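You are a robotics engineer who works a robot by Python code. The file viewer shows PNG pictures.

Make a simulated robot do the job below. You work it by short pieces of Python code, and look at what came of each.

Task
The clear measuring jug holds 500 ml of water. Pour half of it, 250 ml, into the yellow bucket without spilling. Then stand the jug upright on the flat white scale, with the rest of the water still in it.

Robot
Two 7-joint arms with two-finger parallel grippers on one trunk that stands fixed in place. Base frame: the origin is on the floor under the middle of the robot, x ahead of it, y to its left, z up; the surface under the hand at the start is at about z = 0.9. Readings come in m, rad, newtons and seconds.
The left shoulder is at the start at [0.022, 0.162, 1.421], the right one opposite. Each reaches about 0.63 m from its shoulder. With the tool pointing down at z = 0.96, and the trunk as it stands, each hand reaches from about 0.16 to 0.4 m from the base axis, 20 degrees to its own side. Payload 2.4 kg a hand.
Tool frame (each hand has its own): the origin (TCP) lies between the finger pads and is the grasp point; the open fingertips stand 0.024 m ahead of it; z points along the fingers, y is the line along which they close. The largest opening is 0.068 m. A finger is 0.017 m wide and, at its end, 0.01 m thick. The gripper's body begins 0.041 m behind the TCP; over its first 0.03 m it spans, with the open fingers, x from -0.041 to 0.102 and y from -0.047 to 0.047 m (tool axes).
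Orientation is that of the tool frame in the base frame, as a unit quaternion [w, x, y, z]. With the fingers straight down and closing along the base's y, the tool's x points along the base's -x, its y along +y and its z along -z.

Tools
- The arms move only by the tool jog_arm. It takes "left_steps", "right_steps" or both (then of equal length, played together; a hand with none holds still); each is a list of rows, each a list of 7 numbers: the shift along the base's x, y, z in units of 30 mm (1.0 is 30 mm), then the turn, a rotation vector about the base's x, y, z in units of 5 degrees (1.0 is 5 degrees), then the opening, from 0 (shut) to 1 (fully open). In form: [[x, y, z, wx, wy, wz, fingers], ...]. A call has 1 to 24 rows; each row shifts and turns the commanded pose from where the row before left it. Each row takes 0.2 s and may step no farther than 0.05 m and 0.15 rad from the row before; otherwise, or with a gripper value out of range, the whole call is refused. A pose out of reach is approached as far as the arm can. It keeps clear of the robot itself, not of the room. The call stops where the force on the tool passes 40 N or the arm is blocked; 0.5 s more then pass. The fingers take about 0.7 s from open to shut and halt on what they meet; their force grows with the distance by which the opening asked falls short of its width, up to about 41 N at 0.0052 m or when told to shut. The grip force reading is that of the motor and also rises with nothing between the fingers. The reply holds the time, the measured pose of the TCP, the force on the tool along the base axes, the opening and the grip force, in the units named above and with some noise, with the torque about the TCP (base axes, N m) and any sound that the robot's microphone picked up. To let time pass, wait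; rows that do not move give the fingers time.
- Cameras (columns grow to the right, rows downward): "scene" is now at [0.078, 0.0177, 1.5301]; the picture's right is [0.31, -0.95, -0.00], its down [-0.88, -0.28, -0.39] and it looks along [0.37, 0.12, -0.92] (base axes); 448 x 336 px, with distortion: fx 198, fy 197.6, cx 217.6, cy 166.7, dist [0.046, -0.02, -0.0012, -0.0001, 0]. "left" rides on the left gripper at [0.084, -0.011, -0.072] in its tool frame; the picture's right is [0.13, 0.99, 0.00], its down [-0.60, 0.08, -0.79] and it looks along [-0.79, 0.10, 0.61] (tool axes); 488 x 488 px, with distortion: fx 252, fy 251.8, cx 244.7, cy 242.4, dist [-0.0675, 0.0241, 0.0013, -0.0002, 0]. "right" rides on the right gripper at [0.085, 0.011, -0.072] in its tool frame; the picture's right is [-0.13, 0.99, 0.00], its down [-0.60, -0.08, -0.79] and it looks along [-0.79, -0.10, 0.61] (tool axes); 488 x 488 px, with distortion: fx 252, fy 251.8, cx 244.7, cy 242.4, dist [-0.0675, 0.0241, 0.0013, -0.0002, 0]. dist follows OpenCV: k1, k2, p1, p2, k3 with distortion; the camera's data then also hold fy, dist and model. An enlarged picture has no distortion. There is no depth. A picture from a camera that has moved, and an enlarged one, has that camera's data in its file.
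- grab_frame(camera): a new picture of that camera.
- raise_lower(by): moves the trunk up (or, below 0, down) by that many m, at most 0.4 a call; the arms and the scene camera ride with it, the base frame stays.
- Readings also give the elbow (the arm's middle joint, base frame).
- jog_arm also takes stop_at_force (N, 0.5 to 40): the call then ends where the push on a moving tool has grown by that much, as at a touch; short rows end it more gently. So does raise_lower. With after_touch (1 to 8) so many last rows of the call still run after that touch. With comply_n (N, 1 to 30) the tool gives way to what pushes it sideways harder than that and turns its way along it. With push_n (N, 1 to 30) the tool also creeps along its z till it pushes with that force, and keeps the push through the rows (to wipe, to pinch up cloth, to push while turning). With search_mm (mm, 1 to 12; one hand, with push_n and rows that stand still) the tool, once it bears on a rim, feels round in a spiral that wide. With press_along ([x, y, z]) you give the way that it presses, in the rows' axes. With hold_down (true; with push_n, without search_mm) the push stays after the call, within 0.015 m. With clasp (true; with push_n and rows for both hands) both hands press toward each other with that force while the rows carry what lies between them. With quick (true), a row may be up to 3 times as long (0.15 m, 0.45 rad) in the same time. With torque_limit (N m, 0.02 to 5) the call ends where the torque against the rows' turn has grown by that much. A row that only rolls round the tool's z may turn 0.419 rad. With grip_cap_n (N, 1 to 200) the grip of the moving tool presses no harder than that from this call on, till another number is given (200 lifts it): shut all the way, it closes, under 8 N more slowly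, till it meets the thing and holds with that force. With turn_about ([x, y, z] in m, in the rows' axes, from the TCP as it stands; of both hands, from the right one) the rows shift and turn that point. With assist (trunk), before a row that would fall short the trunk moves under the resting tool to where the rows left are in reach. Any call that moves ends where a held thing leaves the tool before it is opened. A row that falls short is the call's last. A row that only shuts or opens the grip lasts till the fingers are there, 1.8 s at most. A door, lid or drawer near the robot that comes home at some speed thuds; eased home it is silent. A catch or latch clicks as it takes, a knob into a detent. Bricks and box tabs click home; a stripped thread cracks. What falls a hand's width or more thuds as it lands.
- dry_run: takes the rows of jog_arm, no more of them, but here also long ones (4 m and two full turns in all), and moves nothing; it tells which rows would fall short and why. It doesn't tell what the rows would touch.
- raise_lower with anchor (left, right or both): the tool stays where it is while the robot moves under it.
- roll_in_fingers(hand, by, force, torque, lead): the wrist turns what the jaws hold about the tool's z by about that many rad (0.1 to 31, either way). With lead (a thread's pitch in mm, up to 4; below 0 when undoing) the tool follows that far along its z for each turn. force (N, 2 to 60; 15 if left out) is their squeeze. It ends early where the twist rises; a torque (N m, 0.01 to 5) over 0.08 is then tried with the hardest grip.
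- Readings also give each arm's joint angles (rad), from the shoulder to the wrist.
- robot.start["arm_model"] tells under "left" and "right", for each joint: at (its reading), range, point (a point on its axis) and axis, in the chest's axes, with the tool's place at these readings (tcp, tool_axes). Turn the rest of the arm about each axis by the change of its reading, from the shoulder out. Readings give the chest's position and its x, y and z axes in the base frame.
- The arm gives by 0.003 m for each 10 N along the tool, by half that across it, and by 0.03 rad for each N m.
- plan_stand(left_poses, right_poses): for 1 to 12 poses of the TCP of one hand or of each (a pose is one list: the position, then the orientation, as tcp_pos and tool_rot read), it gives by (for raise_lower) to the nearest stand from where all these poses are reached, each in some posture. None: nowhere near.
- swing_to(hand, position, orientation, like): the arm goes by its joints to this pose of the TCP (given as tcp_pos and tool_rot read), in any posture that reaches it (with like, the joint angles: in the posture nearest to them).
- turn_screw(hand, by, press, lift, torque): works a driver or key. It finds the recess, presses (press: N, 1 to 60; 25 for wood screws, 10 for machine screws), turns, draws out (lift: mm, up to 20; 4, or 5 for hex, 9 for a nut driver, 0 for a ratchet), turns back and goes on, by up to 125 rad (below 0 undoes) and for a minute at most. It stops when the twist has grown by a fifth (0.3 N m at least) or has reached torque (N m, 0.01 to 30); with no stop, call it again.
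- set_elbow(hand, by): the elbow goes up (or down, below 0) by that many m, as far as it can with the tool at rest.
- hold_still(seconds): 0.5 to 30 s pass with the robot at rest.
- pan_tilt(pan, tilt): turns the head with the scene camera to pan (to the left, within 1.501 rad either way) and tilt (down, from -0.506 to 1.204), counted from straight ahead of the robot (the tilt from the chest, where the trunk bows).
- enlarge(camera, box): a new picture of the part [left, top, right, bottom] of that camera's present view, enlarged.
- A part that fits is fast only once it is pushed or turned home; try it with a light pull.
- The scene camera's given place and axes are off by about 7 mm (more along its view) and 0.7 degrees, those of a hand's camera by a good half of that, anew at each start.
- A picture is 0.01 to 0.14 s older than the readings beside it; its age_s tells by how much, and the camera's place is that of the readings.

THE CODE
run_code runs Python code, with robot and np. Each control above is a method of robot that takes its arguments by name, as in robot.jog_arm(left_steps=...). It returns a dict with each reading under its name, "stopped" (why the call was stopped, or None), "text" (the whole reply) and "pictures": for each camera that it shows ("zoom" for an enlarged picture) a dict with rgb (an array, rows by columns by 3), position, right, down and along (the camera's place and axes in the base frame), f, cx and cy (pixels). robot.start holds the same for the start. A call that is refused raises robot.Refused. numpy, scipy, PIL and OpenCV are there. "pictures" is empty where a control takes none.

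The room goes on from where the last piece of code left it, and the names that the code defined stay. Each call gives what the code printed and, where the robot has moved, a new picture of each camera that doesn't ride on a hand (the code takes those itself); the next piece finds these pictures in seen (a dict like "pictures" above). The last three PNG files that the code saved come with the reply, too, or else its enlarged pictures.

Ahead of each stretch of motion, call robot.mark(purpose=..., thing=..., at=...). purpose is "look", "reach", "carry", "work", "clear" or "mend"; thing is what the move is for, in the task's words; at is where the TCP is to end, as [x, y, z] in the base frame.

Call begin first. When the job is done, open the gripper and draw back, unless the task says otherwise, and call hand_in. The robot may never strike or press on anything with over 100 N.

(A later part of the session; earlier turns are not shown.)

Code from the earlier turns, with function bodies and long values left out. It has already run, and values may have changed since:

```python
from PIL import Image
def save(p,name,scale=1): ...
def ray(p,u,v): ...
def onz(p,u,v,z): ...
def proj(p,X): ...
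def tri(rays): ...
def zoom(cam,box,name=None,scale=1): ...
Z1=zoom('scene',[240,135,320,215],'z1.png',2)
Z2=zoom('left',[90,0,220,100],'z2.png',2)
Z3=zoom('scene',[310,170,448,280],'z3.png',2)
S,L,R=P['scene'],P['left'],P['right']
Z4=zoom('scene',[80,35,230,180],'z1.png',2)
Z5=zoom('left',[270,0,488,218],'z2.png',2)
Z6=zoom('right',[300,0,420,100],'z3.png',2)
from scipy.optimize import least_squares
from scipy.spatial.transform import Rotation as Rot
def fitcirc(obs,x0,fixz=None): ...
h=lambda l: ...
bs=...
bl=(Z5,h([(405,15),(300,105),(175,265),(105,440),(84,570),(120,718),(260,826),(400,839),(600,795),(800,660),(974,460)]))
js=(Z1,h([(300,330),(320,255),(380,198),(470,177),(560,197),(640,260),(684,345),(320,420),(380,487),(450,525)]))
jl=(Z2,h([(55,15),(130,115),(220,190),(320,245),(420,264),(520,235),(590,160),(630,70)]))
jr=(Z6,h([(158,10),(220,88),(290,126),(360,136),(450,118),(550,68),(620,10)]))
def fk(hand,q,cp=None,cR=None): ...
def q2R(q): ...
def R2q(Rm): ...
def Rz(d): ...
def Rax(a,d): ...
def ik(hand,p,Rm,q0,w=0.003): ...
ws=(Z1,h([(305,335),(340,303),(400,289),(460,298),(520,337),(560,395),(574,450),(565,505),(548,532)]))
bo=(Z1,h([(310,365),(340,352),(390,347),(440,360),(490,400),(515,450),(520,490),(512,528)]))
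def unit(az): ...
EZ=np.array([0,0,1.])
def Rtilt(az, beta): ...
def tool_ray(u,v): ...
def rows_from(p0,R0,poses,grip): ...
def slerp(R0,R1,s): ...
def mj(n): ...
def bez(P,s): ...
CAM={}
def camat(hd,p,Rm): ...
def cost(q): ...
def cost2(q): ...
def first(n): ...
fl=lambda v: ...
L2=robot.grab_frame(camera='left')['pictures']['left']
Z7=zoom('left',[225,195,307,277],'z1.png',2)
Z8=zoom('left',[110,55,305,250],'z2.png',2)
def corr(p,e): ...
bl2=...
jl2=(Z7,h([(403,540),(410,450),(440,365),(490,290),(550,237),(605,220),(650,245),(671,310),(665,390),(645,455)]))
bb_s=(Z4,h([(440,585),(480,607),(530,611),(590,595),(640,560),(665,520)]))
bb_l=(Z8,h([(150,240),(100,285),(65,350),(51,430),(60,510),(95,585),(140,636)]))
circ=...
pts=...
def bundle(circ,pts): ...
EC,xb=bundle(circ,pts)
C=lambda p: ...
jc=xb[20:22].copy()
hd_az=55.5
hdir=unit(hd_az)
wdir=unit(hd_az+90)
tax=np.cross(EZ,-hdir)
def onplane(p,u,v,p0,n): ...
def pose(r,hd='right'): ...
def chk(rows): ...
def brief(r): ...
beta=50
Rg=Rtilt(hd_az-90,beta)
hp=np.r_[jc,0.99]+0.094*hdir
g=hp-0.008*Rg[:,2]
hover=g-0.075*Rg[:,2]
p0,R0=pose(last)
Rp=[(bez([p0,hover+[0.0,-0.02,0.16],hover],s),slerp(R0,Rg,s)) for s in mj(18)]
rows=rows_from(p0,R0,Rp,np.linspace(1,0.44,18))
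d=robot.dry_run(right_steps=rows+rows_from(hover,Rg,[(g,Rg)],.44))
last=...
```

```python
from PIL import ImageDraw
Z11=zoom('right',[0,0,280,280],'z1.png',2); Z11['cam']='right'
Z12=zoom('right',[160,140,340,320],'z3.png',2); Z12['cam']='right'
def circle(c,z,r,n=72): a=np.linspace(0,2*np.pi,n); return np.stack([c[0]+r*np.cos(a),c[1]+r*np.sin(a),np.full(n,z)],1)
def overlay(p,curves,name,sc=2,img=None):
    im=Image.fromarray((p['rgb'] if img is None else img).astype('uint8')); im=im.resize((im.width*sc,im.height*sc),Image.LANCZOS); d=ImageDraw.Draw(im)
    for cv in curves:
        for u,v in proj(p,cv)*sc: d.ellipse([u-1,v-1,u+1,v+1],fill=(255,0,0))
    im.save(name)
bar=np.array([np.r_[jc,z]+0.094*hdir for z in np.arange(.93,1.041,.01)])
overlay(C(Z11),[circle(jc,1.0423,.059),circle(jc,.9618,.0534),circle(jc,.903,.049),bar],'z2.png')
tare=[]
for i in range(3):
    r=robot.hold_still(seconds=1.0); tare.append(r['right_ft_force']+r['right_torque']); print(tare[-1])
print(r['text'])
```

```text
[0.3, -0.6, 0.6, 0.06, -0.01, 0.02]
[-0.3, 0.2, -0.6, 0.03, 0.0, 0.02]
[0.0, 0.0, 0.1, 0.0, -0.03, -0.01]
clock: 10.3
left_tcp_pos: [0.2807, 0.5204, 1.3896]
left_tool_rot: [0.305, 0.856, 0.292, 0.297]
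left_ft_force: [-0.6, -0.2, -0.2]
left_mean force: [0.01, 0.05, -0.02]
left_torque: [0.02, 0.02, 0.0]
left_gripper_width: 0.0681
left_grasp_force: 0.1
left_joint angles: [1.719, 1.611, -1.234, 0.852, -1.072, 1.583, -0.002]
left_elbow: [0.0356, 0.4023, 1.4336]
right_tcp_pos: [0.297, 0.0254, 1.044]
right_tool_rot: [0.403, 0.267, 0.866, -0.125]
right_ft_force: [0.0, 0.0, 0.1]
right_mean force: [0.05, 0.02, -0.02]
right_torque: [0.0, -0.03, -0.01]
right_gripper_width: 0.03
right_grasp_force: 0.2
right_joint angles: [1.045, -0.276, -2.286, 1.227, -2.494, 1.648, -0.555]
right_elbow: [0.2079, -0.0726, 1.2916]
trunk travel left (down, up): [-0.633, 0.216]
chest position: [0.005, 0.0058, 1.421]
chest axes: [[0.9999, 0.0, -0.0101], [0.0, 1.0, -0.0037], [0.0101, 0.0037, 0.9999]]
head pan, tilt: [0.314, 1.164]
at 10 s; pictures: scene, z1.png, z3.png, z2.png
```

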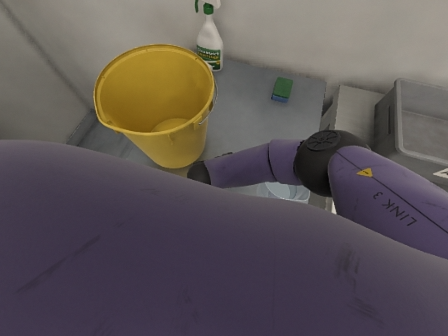

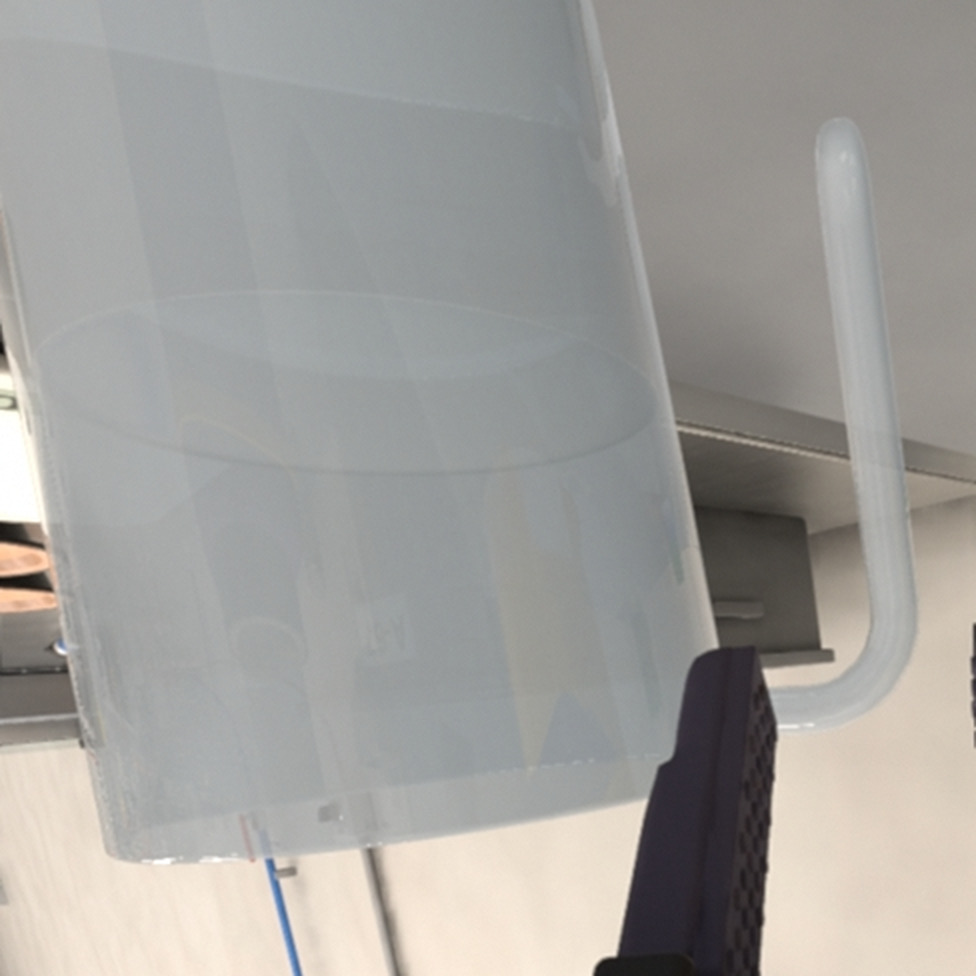

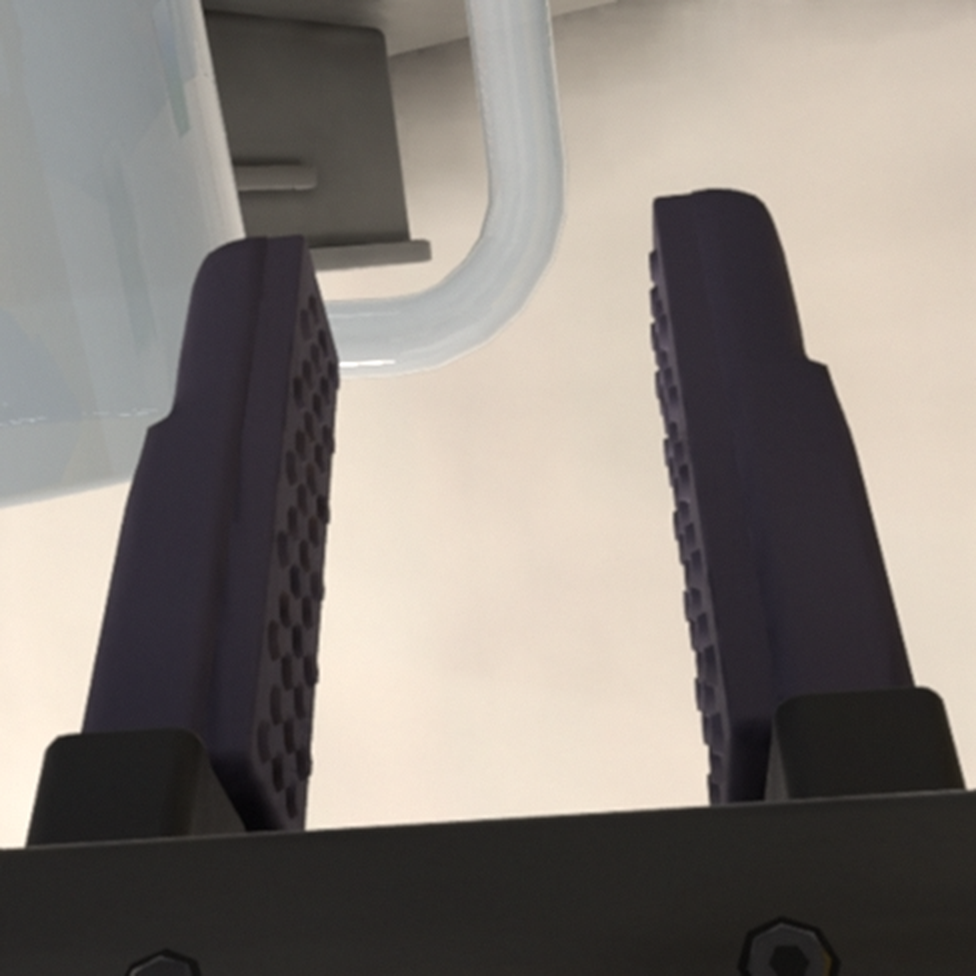

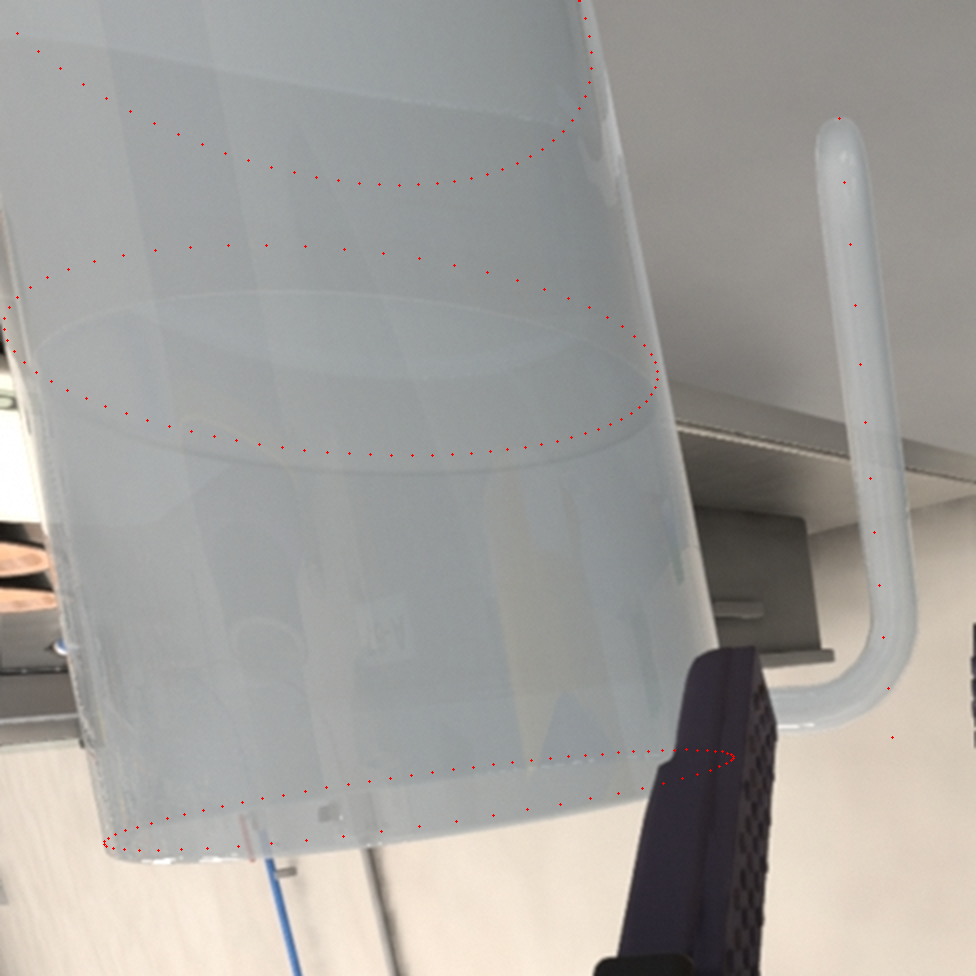

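```python
p1,R1=pose(last)
def tr(p,u,v):
    # ray in tool frame from the nominal mount
    o,d=ray(p,u/2,v/2); Rc=np.stack([p['right'],p['down'],p['along']],1); c=CAM['right']; Rn=np.stack([c['right'],c['down'],c['along']],1)
    return np.array([0.085,0.011,-0.072]),Rn@(Rc.T@d)
print(CAM['right']['position'])
for nm,uv in dict(tipL=(303,237),tipR=(654,198),baseL=(250,755),baseR=(730,735)).items():
    o,d=tr(Z12,*uv); print(nm,o+d*(0.0085-o[0])/d[0])
nt=Rg.T@wdir; p0t=Rg.T@(hp-hover)
for uv in [(818,170),(869,170),(841,370),(894,370),(861,530),(912,530),(870,610),(917,610),(800,688),(800,728),(838,118)]:
    o,d=tr(Z11,*uv); X=o+d*((p0t-o)@nt)/(d@nt); print(uv,X,hover+Rg@X)
wr=(Z11,h([(40,350),(100,315),(200,295),(310,291),(430,300),(550,330),(620,362),(655,405),(620,440),(540,465),(440,474),(320,470),(200,452),(100,420)]))
jr2=(Z11,h([(200,820),(330,797),(450,779),(560,765),(650,758),(640,800),(540,822),(430,840),(330,853)]))
circ['jwat']=([ws,wr],'j'); circ['jrim']=([js,jl,jr,jl2,jr2],'j'); pts['htip']=[(Z1,231,272),(Z2,820,148),(Z11,839,125)]
EC,xb=bundle(circ,pts)
```

```text
[ 0.0858  0.0111 -0.072 ]
tipL [ 0.0085 -0.0132  0.0252]
tipR [0.0085 0.0185 0.0255]
baseL [ 0.0085 -0.013  -0.0281]
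baseR [ 0.0085  0.0185 -0.0289]
(818, 170) [ 0.0407 -0.001   0.1172] [ 0.3489 -0.0096  0.9369]
(869, 170) [0.0397 0.0082 0.1163] [ 0.3541 -0.002   0.9382]
(841, 370) [ 0.0153 -0.0002  0.0958] [ 0.3493 -0.0089  0.9701]
(894, 370) [0.0143 0.0098 0.095 ] [ 0.355  -0.0007  0.9713]
(861, 530) [-0.0069  0.0008  0.0772] [ 0.3499 -0.0081  0.999 ]
(912, 530) [-0.0077  0.0108  0.0765] [0.3555 0.0001 1.0001]
(870, 610) [-0.0186  0.0012  0.0674] [ 0.3501 -0.0078  1.0142]
(917, 610) [-0.0193  0.0105  0.0668] [ 0.3554 -0.0001  1.0152]
(800, 688) [-0.0292 -0.0146  0.0585] [ 0.3411 -0.0209  1.0281]
(800, 728) [-0.0354 -0.0156  0.0533] [ 0.3406 -0.0216  1.0363]
(838, 118) [0.0464 0.0035 0.122 ] [ 0.3514 -0.0059  0.9294]
cost 18.58198301188271 max 1.7436137295000331
[[-0.006   0.0045  0.0082  0.003  -0.0003 -0.0037]
 [ 0.003   0.0008  0.0019 -0.0087  0.0014 -0.0023]
 [-0.0009  0.0005  0.0002  0.0003  0.001  -0.0002]]
bucket [0.3733 0.2825] jug [ 0.2958 -0.0855]
brim [1.1627 0.1401]
bbase [0.9053 0.1049]
jrim [1.0441 0.059 ]
jbot [0.9193 0.0484]
jwat [0.9665 0.0521]
htip [ 0.3474 -0.0077  0.9316]
750 [ 0.3455 -0.1105  0.9975]
tc [ 0.8279 -0.1945  0.9053]
t2c [ 0.8336 -0.2536  0.8981]
scFR [ 0.3434 -0.4717  0.9165]
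scFL [ 0.3422 -0.2709  0.9118]
disp1 [ 0.2908 -0.2738  0.9169]
disp2 [ 0.291  -0.2976  0.9166]
H [ 0.2819 -0.4653  0.9137]
pin [0.3126 0.1502 1.149 ]
rib1 [0.4962 0.2257 1.1535]
rib2 [0.4829 0.3593 1.1539]
l1000 [ 0.3399 -0.1229  1.0216]
at 10 s; pictures: none, as the robot has not moved
```

```python
g=hover+0.075*Rg[:,2]+0.002*hdir
rows=rows_from(hover,Rg,[(hover+(g-hover)*s,Rg) for s in mj(7)],0.44)
last=robot.jog_arm(right_steps=rows); brief(last); print(g)
R3=robot.grab_frame(camera='right')['pictures']['right']; R3['cam']='right'; save(R3,'z1.png',2)
if last['stopped'] is None and np.linalg.norm(last['right_ft_force'])<2.5:
    last=robot.jog_arm(right_steps=[[0,0,0,0,0,0,0]]); brief(last)
    R4=robot.grab_frame(camera='right')['pictures']['right']; R4['cam']='right'; save(R4,'z2.png',2); grasp_read=last
```

```text
{'stopped': None, 'clock': 12.1, 'right_tcp_pos': [0.3448, -0.0056, 0.9952], 'right_tool_rot': [0.403, 0.267, 0.866, -0.125], 'right_ft_force': [0.3, -0.1, -0.3], 'right_torque': [0.01, 0.0, -0.01], 'right_gripper_width': 0.03, 'right_grasp_force': 0.0, 'right_joint angles': [0.899, -0.251, -2.297, 0.815, -2.602, 1.346, -0.709], 'right_elbow': [0.1854, -0.0809, 1.2633], "right joints allow a turn about the tool's z of": [3.84, -2.269], 'chest position': [0.0059, 0.0045, 1.4199]}
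[ 0.3455 -0.0037  0.9951]
{'stopped': None, 'clock': 12.9, 'right_tcp_pos': [0.3447, -0.0061, 0.9968], 'right_tool_rot': [0.402, 0.267, 0.866, -0.134], 'right_ft_force': [0.7, 1.7, 1.5], 'right_mean force': [0.34, 0.19, 0.82], 'right_torque': [-0.48, 0.29, -0.02], 'right_gripper_width': 0.0097, 'right_grasp_force': 40.8, 'right_joint angles': [0.895, -0.26, -2.292, 0.794, -2.588, 1.351, -0.731], 'right_elbow': [0.1876, -0.0806, 1.2684], "right joints allow a turn about the tool's z of": [3.84, -2.269], 'chest position': [0.0058, 0.0049, 1.4199]}
at 13 s; pictures: scene, z1.png, z2.png
```

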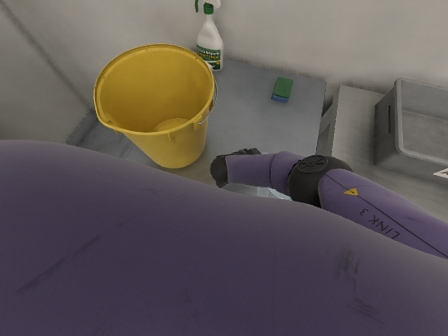

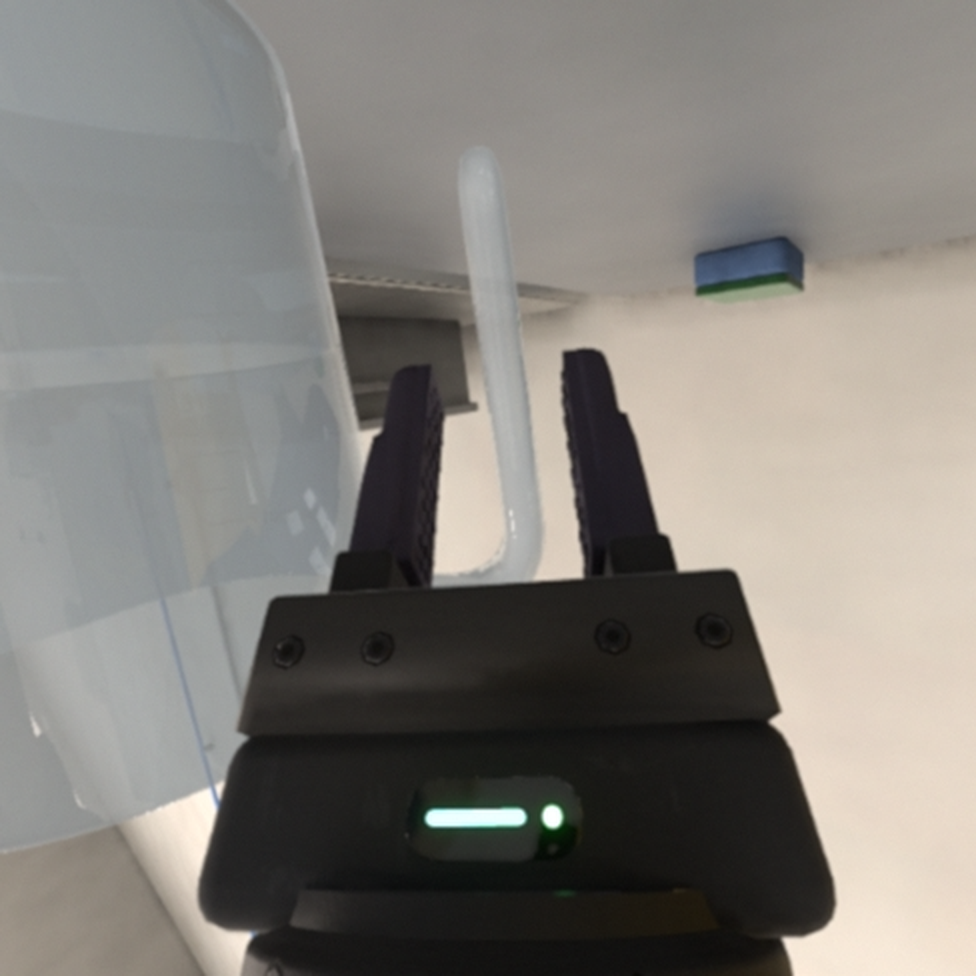

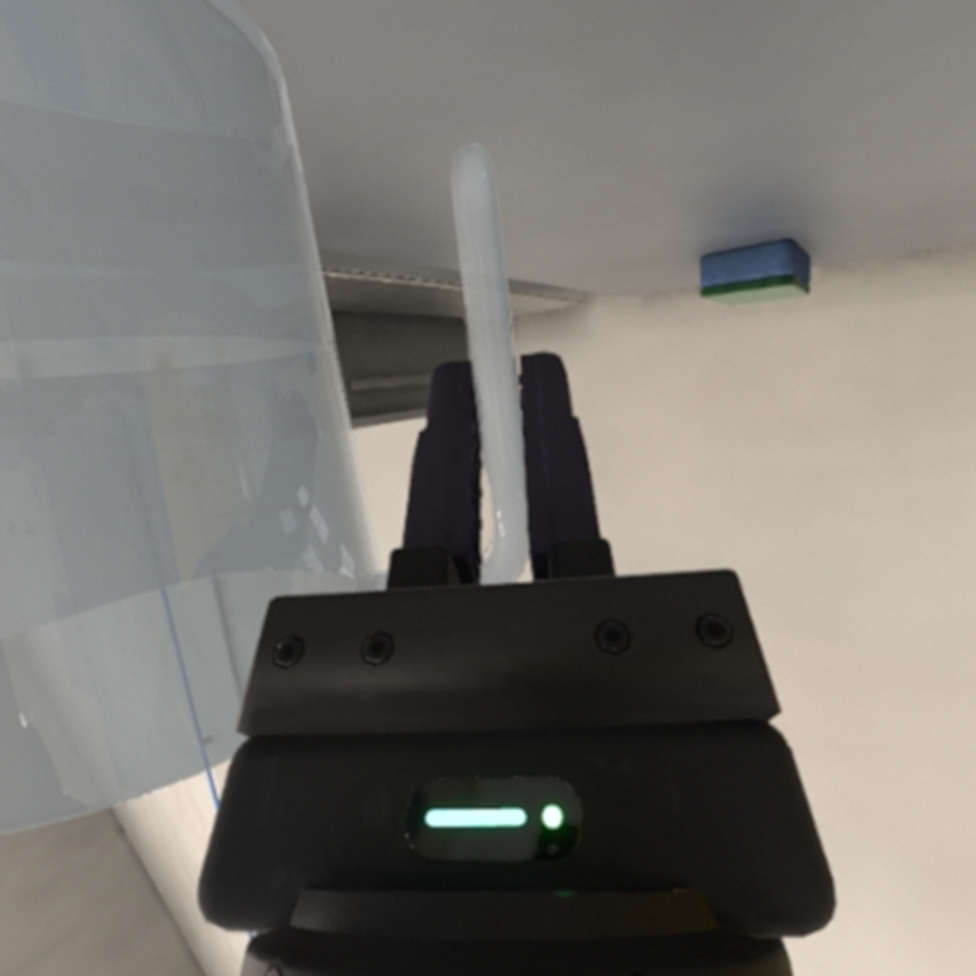

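```python
robot.mark(purpose="carry",thing="clear measuring jug",at=[0.27,0.30,1.36])
cmd_p,cmd_R=g.copy(),Rg.copy()
def go(poses,grip=0,**kw):
    global cmd_p,cmd_R,last
    rows=rows_from(cmd_p,cmd_R,poses,grip)
    last=robot.jog_arm(right_steps=rows,**kw)
    if last['stopped'] is None: cmd_p,cmd_R=np.array(poses[-1][0]),poses[-1][1]
    else: cmd_p,cmd_R=pose(last)
    pm,Rm=pose(last)
    print('rows',chk(rows),'err',pm-poses[-1][0],np.degrees(Rot.from_matrix(Rm@poses[-1][1].T).as_rotvec())); brief(last)
    extra=[l for l in last['text'].split('\n') if not l.startswith(('left','right_','right j','clock','trunk','chest','head'))]
    if extra: print(extra)
go([(g+0.08*s*EZ,Rg) for s in mj(8)])
last=robot.hold_still(seconds=1.5); brief(last); W0=last['right_mean force']; lift_read=last
R5=robot.grab_frame(camera='right')['pictures']['right']; R5['cam']='right'; save(R5,'z1.png',2)
Z13=zoom('left',[215,170,345,300],'z2.png',2); Z13['cam']='left'
```

```text
rows (8, np.float64(0.014687499999999964), np.float64(0.0)) err [-0.0016 -0.004  -0.0004] [ 0.0686  0.0681 -0.0037]
{'stopped': None, 'clock': 15.4, 'right_tcp_pos': [0.3439, -0.0077, 1.0747], 'right_tool_rot': [0.403, 0.269, 0.866, -0.125], 'right_ft_force': [0.3, 0.2, -5.2], 'right_torque': [0.51, -0.33, 0.01], 'right_gripper_width': 0.0096, 'right_grasp_force': 41.1, 'right_joint angles': [1.19, -0.106, -2.199, 1.375, -2.51, 1.627, -0.644], 'right_elbow': [0.2349, -0.1156, 1.3171], "right joints allow a turn about the tool's z of": [3.84, -2.443], 'chest position': [0.0072, 0.005, 1.4198]}
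{'stopped': None, 'clock': 16.9, 'right_tcp_pos': [0.344, -0.0078, 1.0747], 'right_tool_rot': [0.403, 0.269, 0.866, -0.124], 'right_ft_force': [0.3, 0.5, -5.5], 'right_mean force': [-0.14, 0.19, -6.49], 'right_torque': [0.51, -0.31, -0.04], 'right_gripper_width': 0.0096, 'right_grasp_force': 40.5, 'right_joint angles': [1.19, -0.106, -2.199, 1.375, -2.51, 1.625, -0.642], 'right_elbow': [0.2349, -0.1156, 1.3171], 'chest position': [0.0073, 0.005, 1.4198]}
at 17 s; pictures: scene, z1.png, z2.png
```

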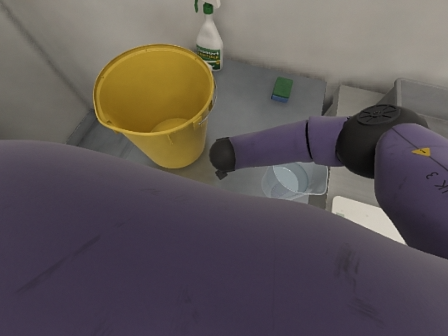

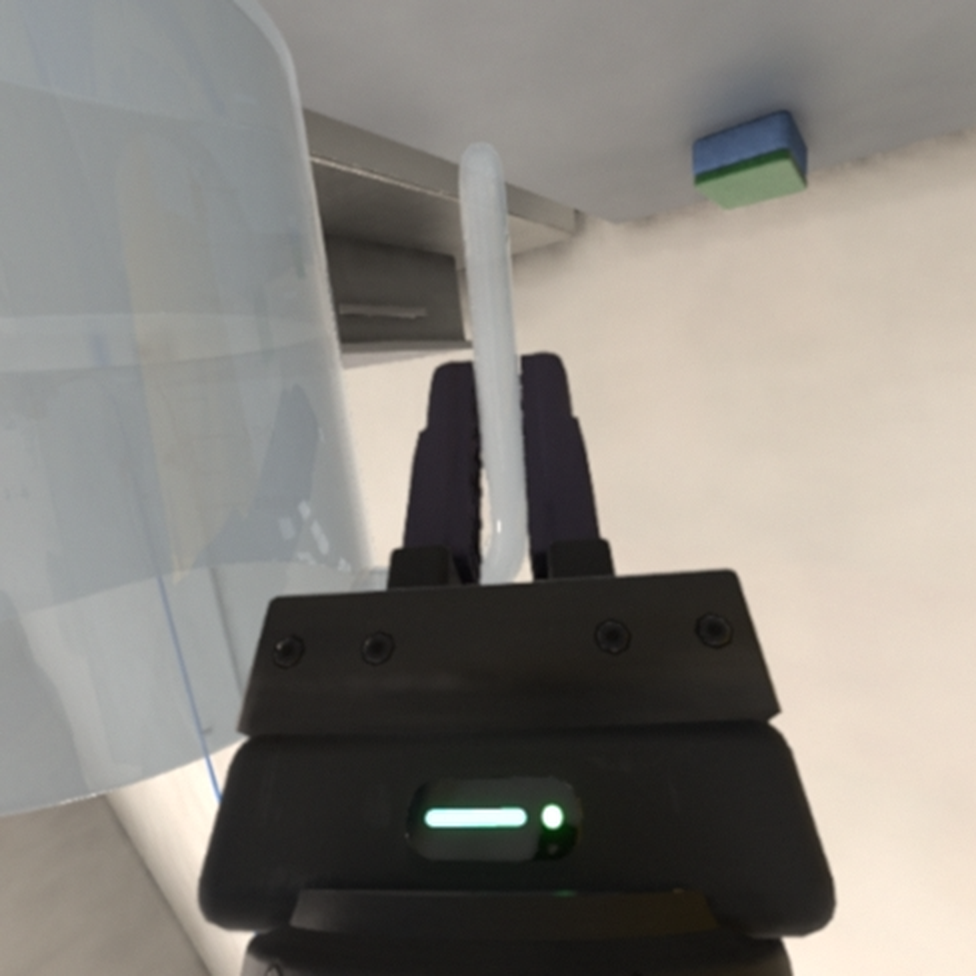

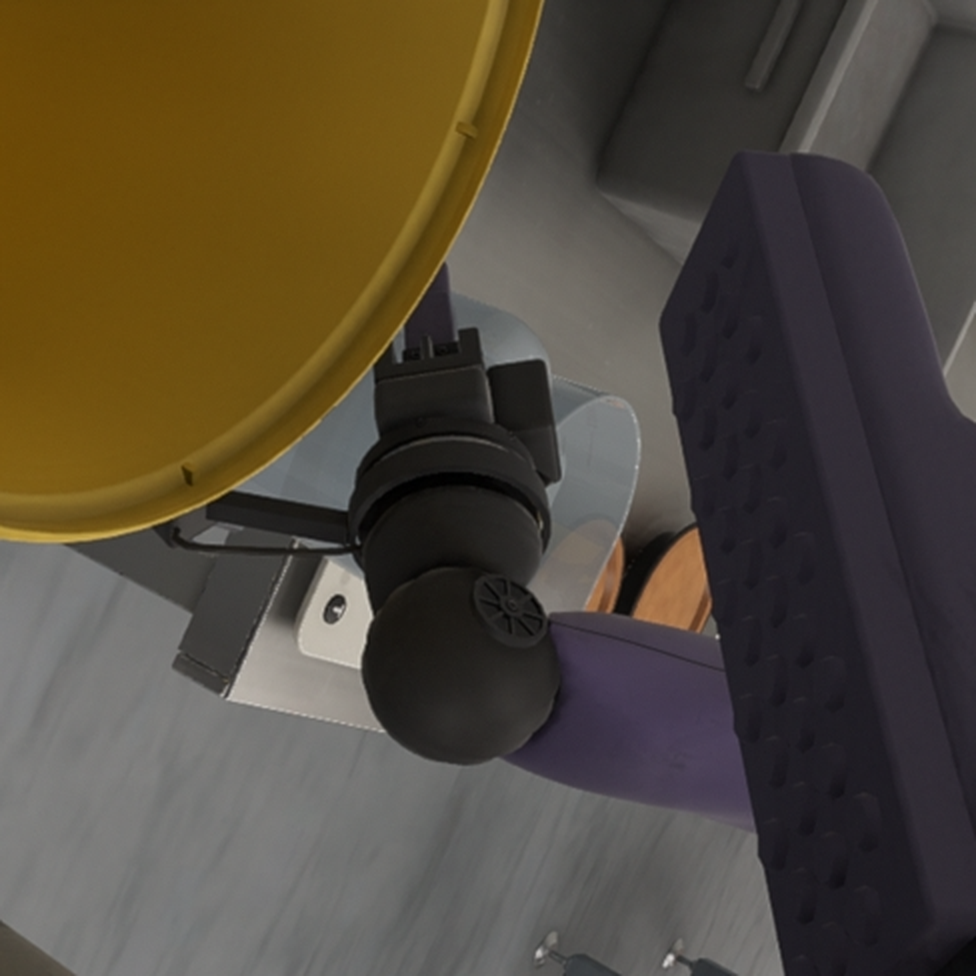

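```python
zz=(np.arange(282)+.5)*0.0005
def vol(t,lipr=0.071,lipz=0.140):
    rr=0.0478+(0.058-0.0478)*zz/0.141; tt=np.radians(t)
    s0=lipr-(lipz-zz)/np.tan(tt)  # water where s>s0
    a=np.clip(s0/rr,-1,1); return float(np.sum(rr**2*(np.arccos(a)-a*np.sqrt(1-a*a)))*0.0005*1e6)
print([(t,round(vol(t)),round(vol(t,0.058))) for t in range(42,76,2)])
jc=xb[20:22].copy(); bc=xb[18:20].copy(); BZ=1.163
gm=np.array([0.3448,-0.0056,0.9952])
# jug points relative to TCP at the grasp orientation (with 1.5 deg sag)
sag=Rax(tax,1.5)
JP=np.concatenate([circle(jc,z,0.05+(0.0605-0.05)*(z-0.9)/0.145,36) for z in np.linspace(0.9,1.045,12)]+[bar+0.005*hdir,[np.r_[jc,1.044]-0.073*hdir]])-gm
JP=JP@sag.T; lip=sag@(np.r_[jc,1.043]-0.072*hdir-gm)
GP=np.array([[x,y,z] for x in(0.07,0.105) for y in(-.02,.04) for z in(-.06,-.1)]+[[x,y,z] for x in(-.04,0.035) for y in(-.04,.04) for z in(-.05,-.12,-.2)])@Rg.T
def clearance(p,T):
    X=p+np.r_[JP,GP]@T.T; rr=np.hypot(*(X[:,:2]-bc).T); dz=X[:,2]-BZ
    d=np.maximum(np.maximum(rr-0.155,0.127-rr),0)
    return float(np.min(np.where(dz>0,np.hypot(d,dz),d)))
def jp(yaw,t,lp):
    T=Rz(yaw)@Rax(tax,t); return np.array(lp)-T@lip,T
YAW=95
for lp in ([.40,.26],[.41,.26],[.39,.26]):
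  for t,z in ((40,1.275),(46,1.265),(52,1.25),(58,1.235),(64,1.22),(70,1.205)):
    p,T=jp(YAW,t,lp+[z]); q,e=ik('right',p,T@Rg,np.array([1.464,-0.3429,-1.2429,1.0733,-1.3185,0.7405,-2.6154])); print(lp,t,p,round(clearance(p,T),3),q,round(e,4))
```

```text
[(42, 625, 732), (44, 586, 699), (46, 545, 665), (48, 501, 628), (50, 454, 589), (52, 407, 548), (54, 359, 504), (56, 314, 458), (58, 271, 413), (60, 230, 370), (62, 192, 327), (64, 157, 287), (66, 125, 248), (68, 95, 212), (70, 69, 177), (72, 47, 145), (74, 28, 115)]
[0.4, 0.26] 40 [0.2621 0.3324 1.3489] 0.041 [ 1.6029 -0.4014 -1.5693  1.17   -1.5923  0.496  -2.2608] 0.0113
[0.4, 0.26] 46 [0.2696 0.3282 1.3548] 0.04 [ 1.5975 -0.4014 -1.5655  1.1033 -1.3744  0.4671 -2.4099] 0.0058
[0.4, 0.26] 52 [0.2784 0.3232 1.3547] 0.035 [ 1.539  -0.4014 -1.5258  1.0292 -1.208   0.4834 -2.5755] 0.0012
[0.4, 0.26] 58 [0.2886 0.3174 1.3534] 0.031 [ 1.3822 -0.4014 -1.3433  0.976  -1.2982  0.5959 -2.6487] 0.0001
[0.4, 0.26] 64 [0.3    0.311  1.3508] 0.027 [ 1.2943 -0.4014 -1.2368  0.9192 -1.2622  0.656  -2.7481] 0.0001
[0.4, 0.26] 70 [0.3124 0.3039 1.3468] 0.025 [ 1.2503 -0.4014 -1.1833  0.8414 -1.1414  0.6955 -2.867 ] 0.0002
[0.41, 0.26] 40 [0.2721 0.3324 1.3489] 0.046 [ 1.6007 -0.4014 -1.5693  1.1294 -1.5243  0.4943 -2.3419] 0.0126
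[0.41, 0.26] 46 [0.2796 0.3282 1.3548] 0.045 [ 1.5951 -0.4014 -1.5654  1.0623 -1.3024  0.473  -2.4942] 0.0077
[0.41, 0.26] 52 [0.2884 0.3232 1.3547] 0.041 [ 1.5547 -0.4014 -1.5474  0.9877 -1.1005  0.4809 -2.667 ] 0.0037
[0.41, 0.26] 58 [0.2986 0.3174 1.3534] 0.037 [ 1.4778 -0.4014 -1.475   0.9105 -1.0018  0.5361 -2.7992] 0.0013
[0.41, 0.26] 64 [0.31   0.311  1.3508] 0.034 [ 1.3966 -0.4014 -1.3828  0.837  -0.9518  0.6043 -2.8988] 0.0008
[0.41, 0.26] 70 [0.3224 0.3039 1.3468] 0.032 [ 1.3439 -0.4014 -1.3274  0.7582 -0.8523  0.6619 -3.002 ] 0.0016
[0.39, 0.26] 40 [0.2521 0.3324 1.3489] 0.035 [ 1.6048 -0.4014 -1.5691  1.2114 -1.6619  0.4998 -2.1783] 0.0104
[0.39, 0.26] 46 [0.2596 0.3282 1.3548] 0.034 [ 1.5995 -0.4014 -1.5653  1.1453 -1.4517  0.4635 -2.3204] 0.0043
[0.39, 0.26] 52 [0.2684 0.3232 1.3547] 0.029 [ 1.4657 -0.4014 -1.4373  1.0819 -1.4332  0.5408 -2.4502] 0.0001
[0.39, 0.26] 58 [0.2786 0.3174 1.3534] 0.025 [ 1.3627 -0.3871 -1.338   1.0482 -1.3965  0.5873 -2.5528] 0.0
[0.39, 0.26] 64 [0.29   0.311  1.3508] 0.022 [ 1.2882 -0.3775 -1.2634  1.0008 -1.3131  0.6222 -2.6652] 0.0
[0.39, 0.26] 70 [0.3024 0.3039 1.3468] 0.02 [ 1.2187 -0.3788 -1.1792  0.9343 -1.2352  0.6738 -2.7774] 0.0
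at 17 s; pictures: none, as the robot has not moved
```

```python
from scipy.interpolate import PchipInterpolator, CubicSpline
def lipz(t): return float(np.interp(t,[30,40,46,52,58,64,70],[1.285,1.27,1.258,1.245,1.23,1.217,1.205]))
def carry(YAW,lp,n=24,tend=40):
    pe,Te=jp(YAW,tend,np.r_[lp,lipz(tend)])
    ctrl=[cmd_p,cmd_p+[0.015,0.0,0.19],pe+[0.06,-0.2,0.0],pe]
    out=[]
    for s in mj(n):
        yaw=YAW*float(PchipInterpolator([0,.15,.5,.85,1],[0,.1,.6,.97,1])(s)); t=tend*float(PchipInterpolator([0,.4,.7,1],[0,0,.35,1])(s))
        T=Rz(yaw)@Rax(tax,t); out.append((bez(ctrl,s),T@Rg))
    return out
for YAW in (95,105,115):
    sdir=unit(hd_az-180+YAW); udir=unit(hd_az-90+YAW); lp=bc+0.03*sdir[:2]-0.02*udir[:2]
    cp=carry(YAW,lp); print(YAW,lp,chk(rows_from(cmd_p,cmd_R,cp,0)),'clear',min(clearance(p,Rm@Rg.T) for p,Rm in cp))
    q=np.array(last['right_joint angles'])
    for p,Rm in cp: q,e=ik('right',p,Rm,q)
    pp=[]
    for t in (40,48,58,68):
        p,T=jp(YAW,t,np.r_[lp,lipz(t)]); q,e=ik('right',p,T@Rg,q); print('  ',t,p,round(clearance(p,T),3),q,round(e,4)); pp.append((p,T@Rg))
    print(robot.dry_run(right_steps=rows_from(cmd_p,cmd_R,cp[1::2]+pp[1:],0))['text'])
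```

```text
95 [0.3896 0.2504] (24, np.float64(0.028840305686887033), np.float64(0.16141055365067078)) clear 0.028507530144166238
   40 [0.2517 0.3227 1.3439] 0.031 [ 1.5961 -0.4014 -1.5721  1.2099 -1.6604  0.5133 -2.1869] 0.0014
   48 [0.262  0.3169 1.3485] 0.027 [ 1.5015 -0.3673 -1.4917  1.1765 -1.5391  0.5204 -2.3283] 0.0
   58 [0.2782 0.3077 1.3484] 0.022 [ 1.3631 -0.3312 -1.3731  1.1263 -1.3988  0.558  -2.5178] 0.0001
   68 [0.2977 0.2967 1.3473] 0.021 [ 1.2403 -0.3202 -1.2344  1.0404 -1.2613  0.6352 -2.7018] 0.0001
every row is in reach
105 [0.3949 0.2537] (24, np.float64(0.027524531618162023), np.float64(0.17840113824547832)) clear 0.028385961655288394
   40 [0.2465 0.301  1.3439] 0.031 [ 1.6111 -0.3208 -1.5883  1.2395 -1.2405  0.5229 -2.6473] 0.0
   48 [0.2577 0.2971 1.3485] 0.027 [ 1.5072 -0.3042 -1.491   1.1703 -1.1442  0.5976 -2.7657] 0.0
   58 [0.2753 0.2908 1.3484] 0.022 [ 1.3882 -0.3057 -1.375   1.0489 -1.0303  0.7034 -2.905 ] 0.0
   68 [0.2964 0.2833 1.3473] 0.021 [ 1.2732 -0.3489 -1.1955  0.8697 -1.0089  0.8649 -3.002 ] 0.0001
every row is in reach
115 [0.3996 0.2579] (24, np.float64(0.026156872543650126), np.float64(0.1953917228402856)) clear 0.02795614388502477
   40 [0.2453 0.2787 1.3439] 0.031 [ 1.546  -0.262  -1.5134  1.2193 -1.0336  0.6944 -3.0019] 0.0
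   48 [0.2569 0.2768 1.3485] 0.027 [ 1.3724 -0.2985 -1.2913  1.102  -1.1601  0.8904 -3.002 ] 0.0002
   58 [0.2753 0.2737 1.3484] 0.022 [ 1.1733 -0.4014 -0.9438  0.9458 -1.4001  1.1415 -3.002 ] 0.0038
   68 [0.2975 0.27   1.3473] 0.021 [ 1.1678 -0.4014 -0.8897  0.8337 -1.2977  1.1717 -3.002 ] 0.014
every row is in reach
at 17 s; pictures: scene
```

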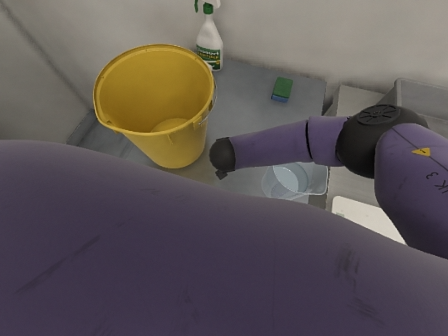

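```python
YAW=98; sdir=unit(hd_az-180+YAW); udir=unit(hd_az-90+YAW); lp=bc+0.035*sdir[:2]-0.022*udir[:2]
def lipz(t): return float(np.interp(t,[30,40,46,52,58,64,70],[1.305,1.277,1.263,1.249,1.235,1.221,1.208]))
def carry(n=24,tend=30):
    pe,Te=jp(YAW,tend,np.r_[lp,lipz(tend)])
    ctrl=[cmd_p,cmd_p+[0.015,0.0,0.21],pe+[0.07,-0.22,0.005],pe]
    out=[]
    for s in mj(n):
        yaw=YAW*float(PchipInterpolator([0,.15,.5,.85,1],[0,.15,.58,.94,1])(s)); t=tend*float(PchipInterpolator([0,.45,.75,1],[0,0,.35,1])(s))
        T=Rz(yaw)@Rax(tax,t); out.append((bez(ctrl,s),T@Rg))
    return out
cp=carry(); rows=rows_from(cmd_p,cmd_R,cp,0); c_=chk(rows); cl=[round(clearance(p,Rm@Rg.T),3) for p,Rm in cp]; print(c_,cl)
d=robot.dry_run(right_steps=rows); print(d['text'])
if c_[2]<0.149 and min(cl)>0.035 and 'every row' in d['text']:
    robot.mark(purpose="carry",thing="clear measuring jug",at=fl(cp[-1][0]))
    go(cp); tilt=30
    L3=robot.grab_frame(camera='left')['pictures']['left']; L3['cam']='left'
    pm,Rm=pose(last); T=Rm@Rg.T
    overlay(C(L3),[pm+JP[[*range(36),*range(396,len(JP))]]@T.T,circle(bc,BZ,.14)],'z1.png')
    R6=robot.grab_frame(camera='right')['pictures']['right']; R6['cam']='right'; save(R6,'z2.png',2)
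```

```text
(24, np.float64(0.028752620270720244), np.float64(0.13231622832653858)) [0.058, 0.061, 0.064, 0.069, 0.074, 0.077, 0.083, 0.094, 0.095, 0.087, 0.082, 0.082, 0.074, 0.062, 0.059, 0.056, 0.053, 0.05, 0.052, 0.055, 0.055, 0.054, 0.052, 0.051]
every row is in reach
rows (24, np.float64(0.028752620270720244), np.float64(0.13231622832653858)) err [-0.0006 -0.0025  0.0001] [-0.0073  0.396   0.251 ]
{'stopped': None, 'clock': 23.0, 'right_tcp_pos': [0.2434, 0.3145, 1.3509], 'right_tool_rot': [0.22, -0.368, 0.802, 0.416], 'right_ft_force': [-0.8, -0.7, -6.3], 'right_torque': [0.13, 0.35, 0.0], 'right_gripper_width': 0.0096, 'right_grasp_force': 41.0, 'right_joint angles': [1.765, -0.365, -1.627, 1.349, -1.693, 0.538, -2.107], 'right_elbow': [0.2334, -0.0544, 1.4609], "right joints allow a turn about the tool's z of": [5.236, -0.873], 'chest position': [0.0064, 0.0065, 1.4202]}
at 23 s; pictures: scene, z1.png, z2.png
```

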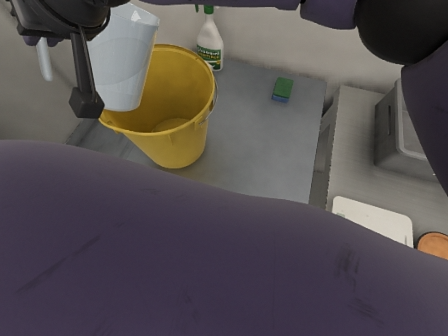

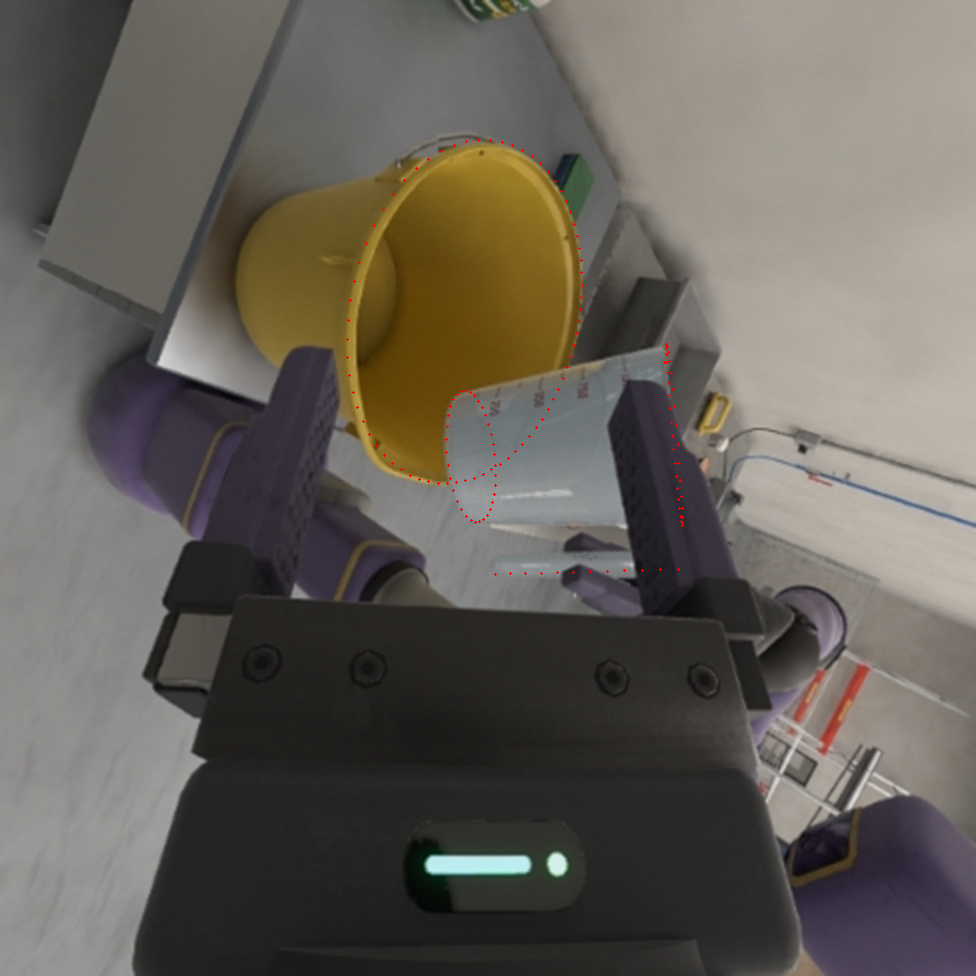

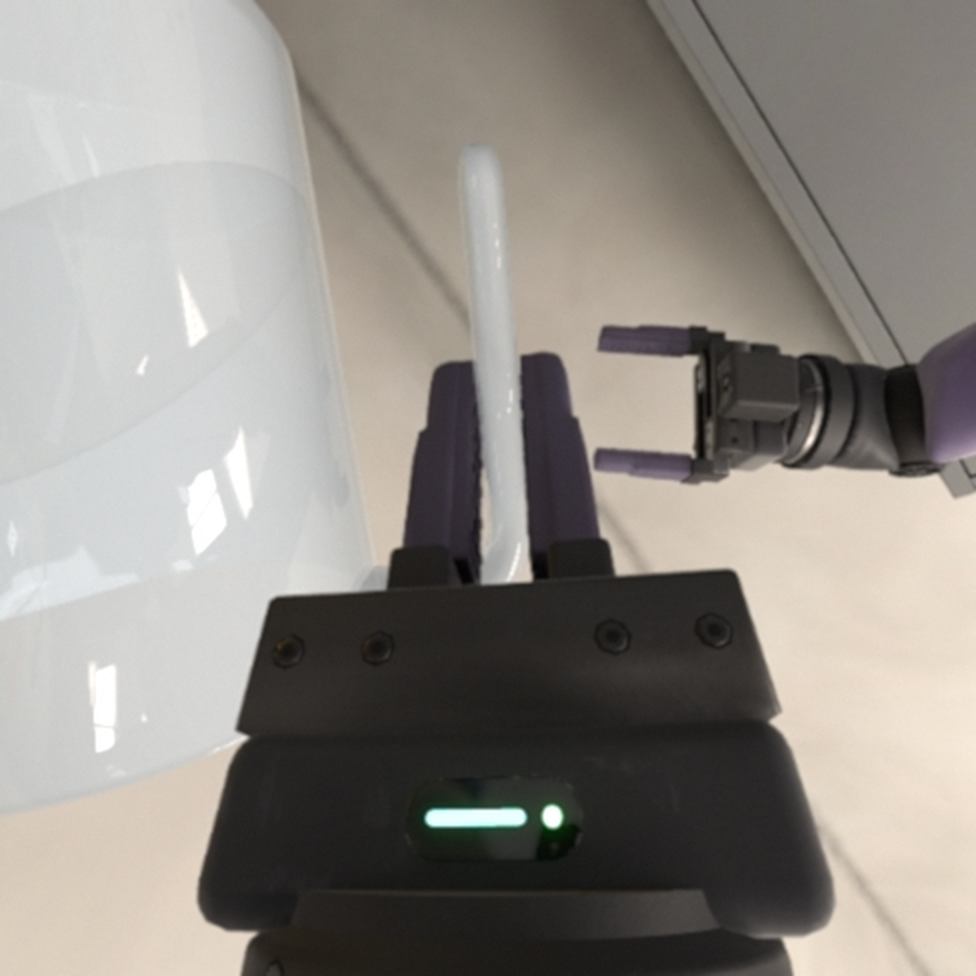

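```python
def weigh(sec=1.5):
    global last
    last=robot.hold_still(seconds=sec); f=np.array(last['right_mean force']); print('t',last['clock'],'tilt',tilt,'F',f,round(np.linalg.norm(f),3),'tq',last['right_torque'],[l for l in last['text'].split('\n') if 'sound' in l or 'hear' in l]); return f
W1=weigh(2.0)
def tilt_to(t1,n):
    global tilt
    ps=[]
    for s in mj(n):
        t=tilt+(t1-tilt)*s; p,T=jp(YAW,t,np.r_[lp,lipz(t)]); ps.append((p,T@Rg))
    go(ps); tilt=t1
robot.mark(purpose="work",thing="pour 250 ml from the clear measuring jug into the yellow bucket",at=fl(jp(YAW,58,np.r_[lp,lipz(58)])[0]))
tilt_to(51,14)
Z14=zoom('left',[165,110,345,290],'z1.png',2)
for i in range(2): weigh(1.0)
Z15=zoom('scene',[60,0,240,135],'z2.png',2)
R7=robot.grab_frame(camera='right')['pictures']['right']; R7['cam']='right'; save(R7,'z3.png',2)
```

```text
t 25.0 tilt 30 F [ 0.13 -0.05 -6.46] 6.462 tq [0.11, 0.34, 0.01] []
rows (14, np.float64(0.0032061639214738796), np.float64(0.039002765937424425)) err [-0.001  -0.0039  0.0004] [-0.2474  0.1762 -0.1665]
{'stopped': None, 'clock': 28.1, 'right_tcp_pos': [0.2675, 0.3008, 1.354], 'right_tool_rot': [0.118, -0.274, 0.793, 0.531], 'right_ft_force': [-1.0, -0.4, -6.6], 'right_torque': [0.07, 0.17, -0.02], 'right_gripper_width': 0.0096, 'right_grasp_force': 41.3, 'right_joint angles': [1.506, -0.257, -1.478, 1.29, -1.405, 0.522, -2.416], 'right_elbow': [0.2449, -0.0764, 1.4067], "right joints allow a turn about the tool's z of": [6.283, -0.524], 'chest position': [0.0067, 0.0063, 1.4202]}
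t 29.8 tilt 51 F [ 0.12 -0.13 -6.2 ] 6.203 tq [0.06, 0.16, -0.02] []
t 31.0 tilt 51 F [-0.16  0.06 -6.44] 6.442 tq [0.05, 0.15, -0.02] []
at 32 s; pictures: scene, z1.png, z2.png, z3.png
```

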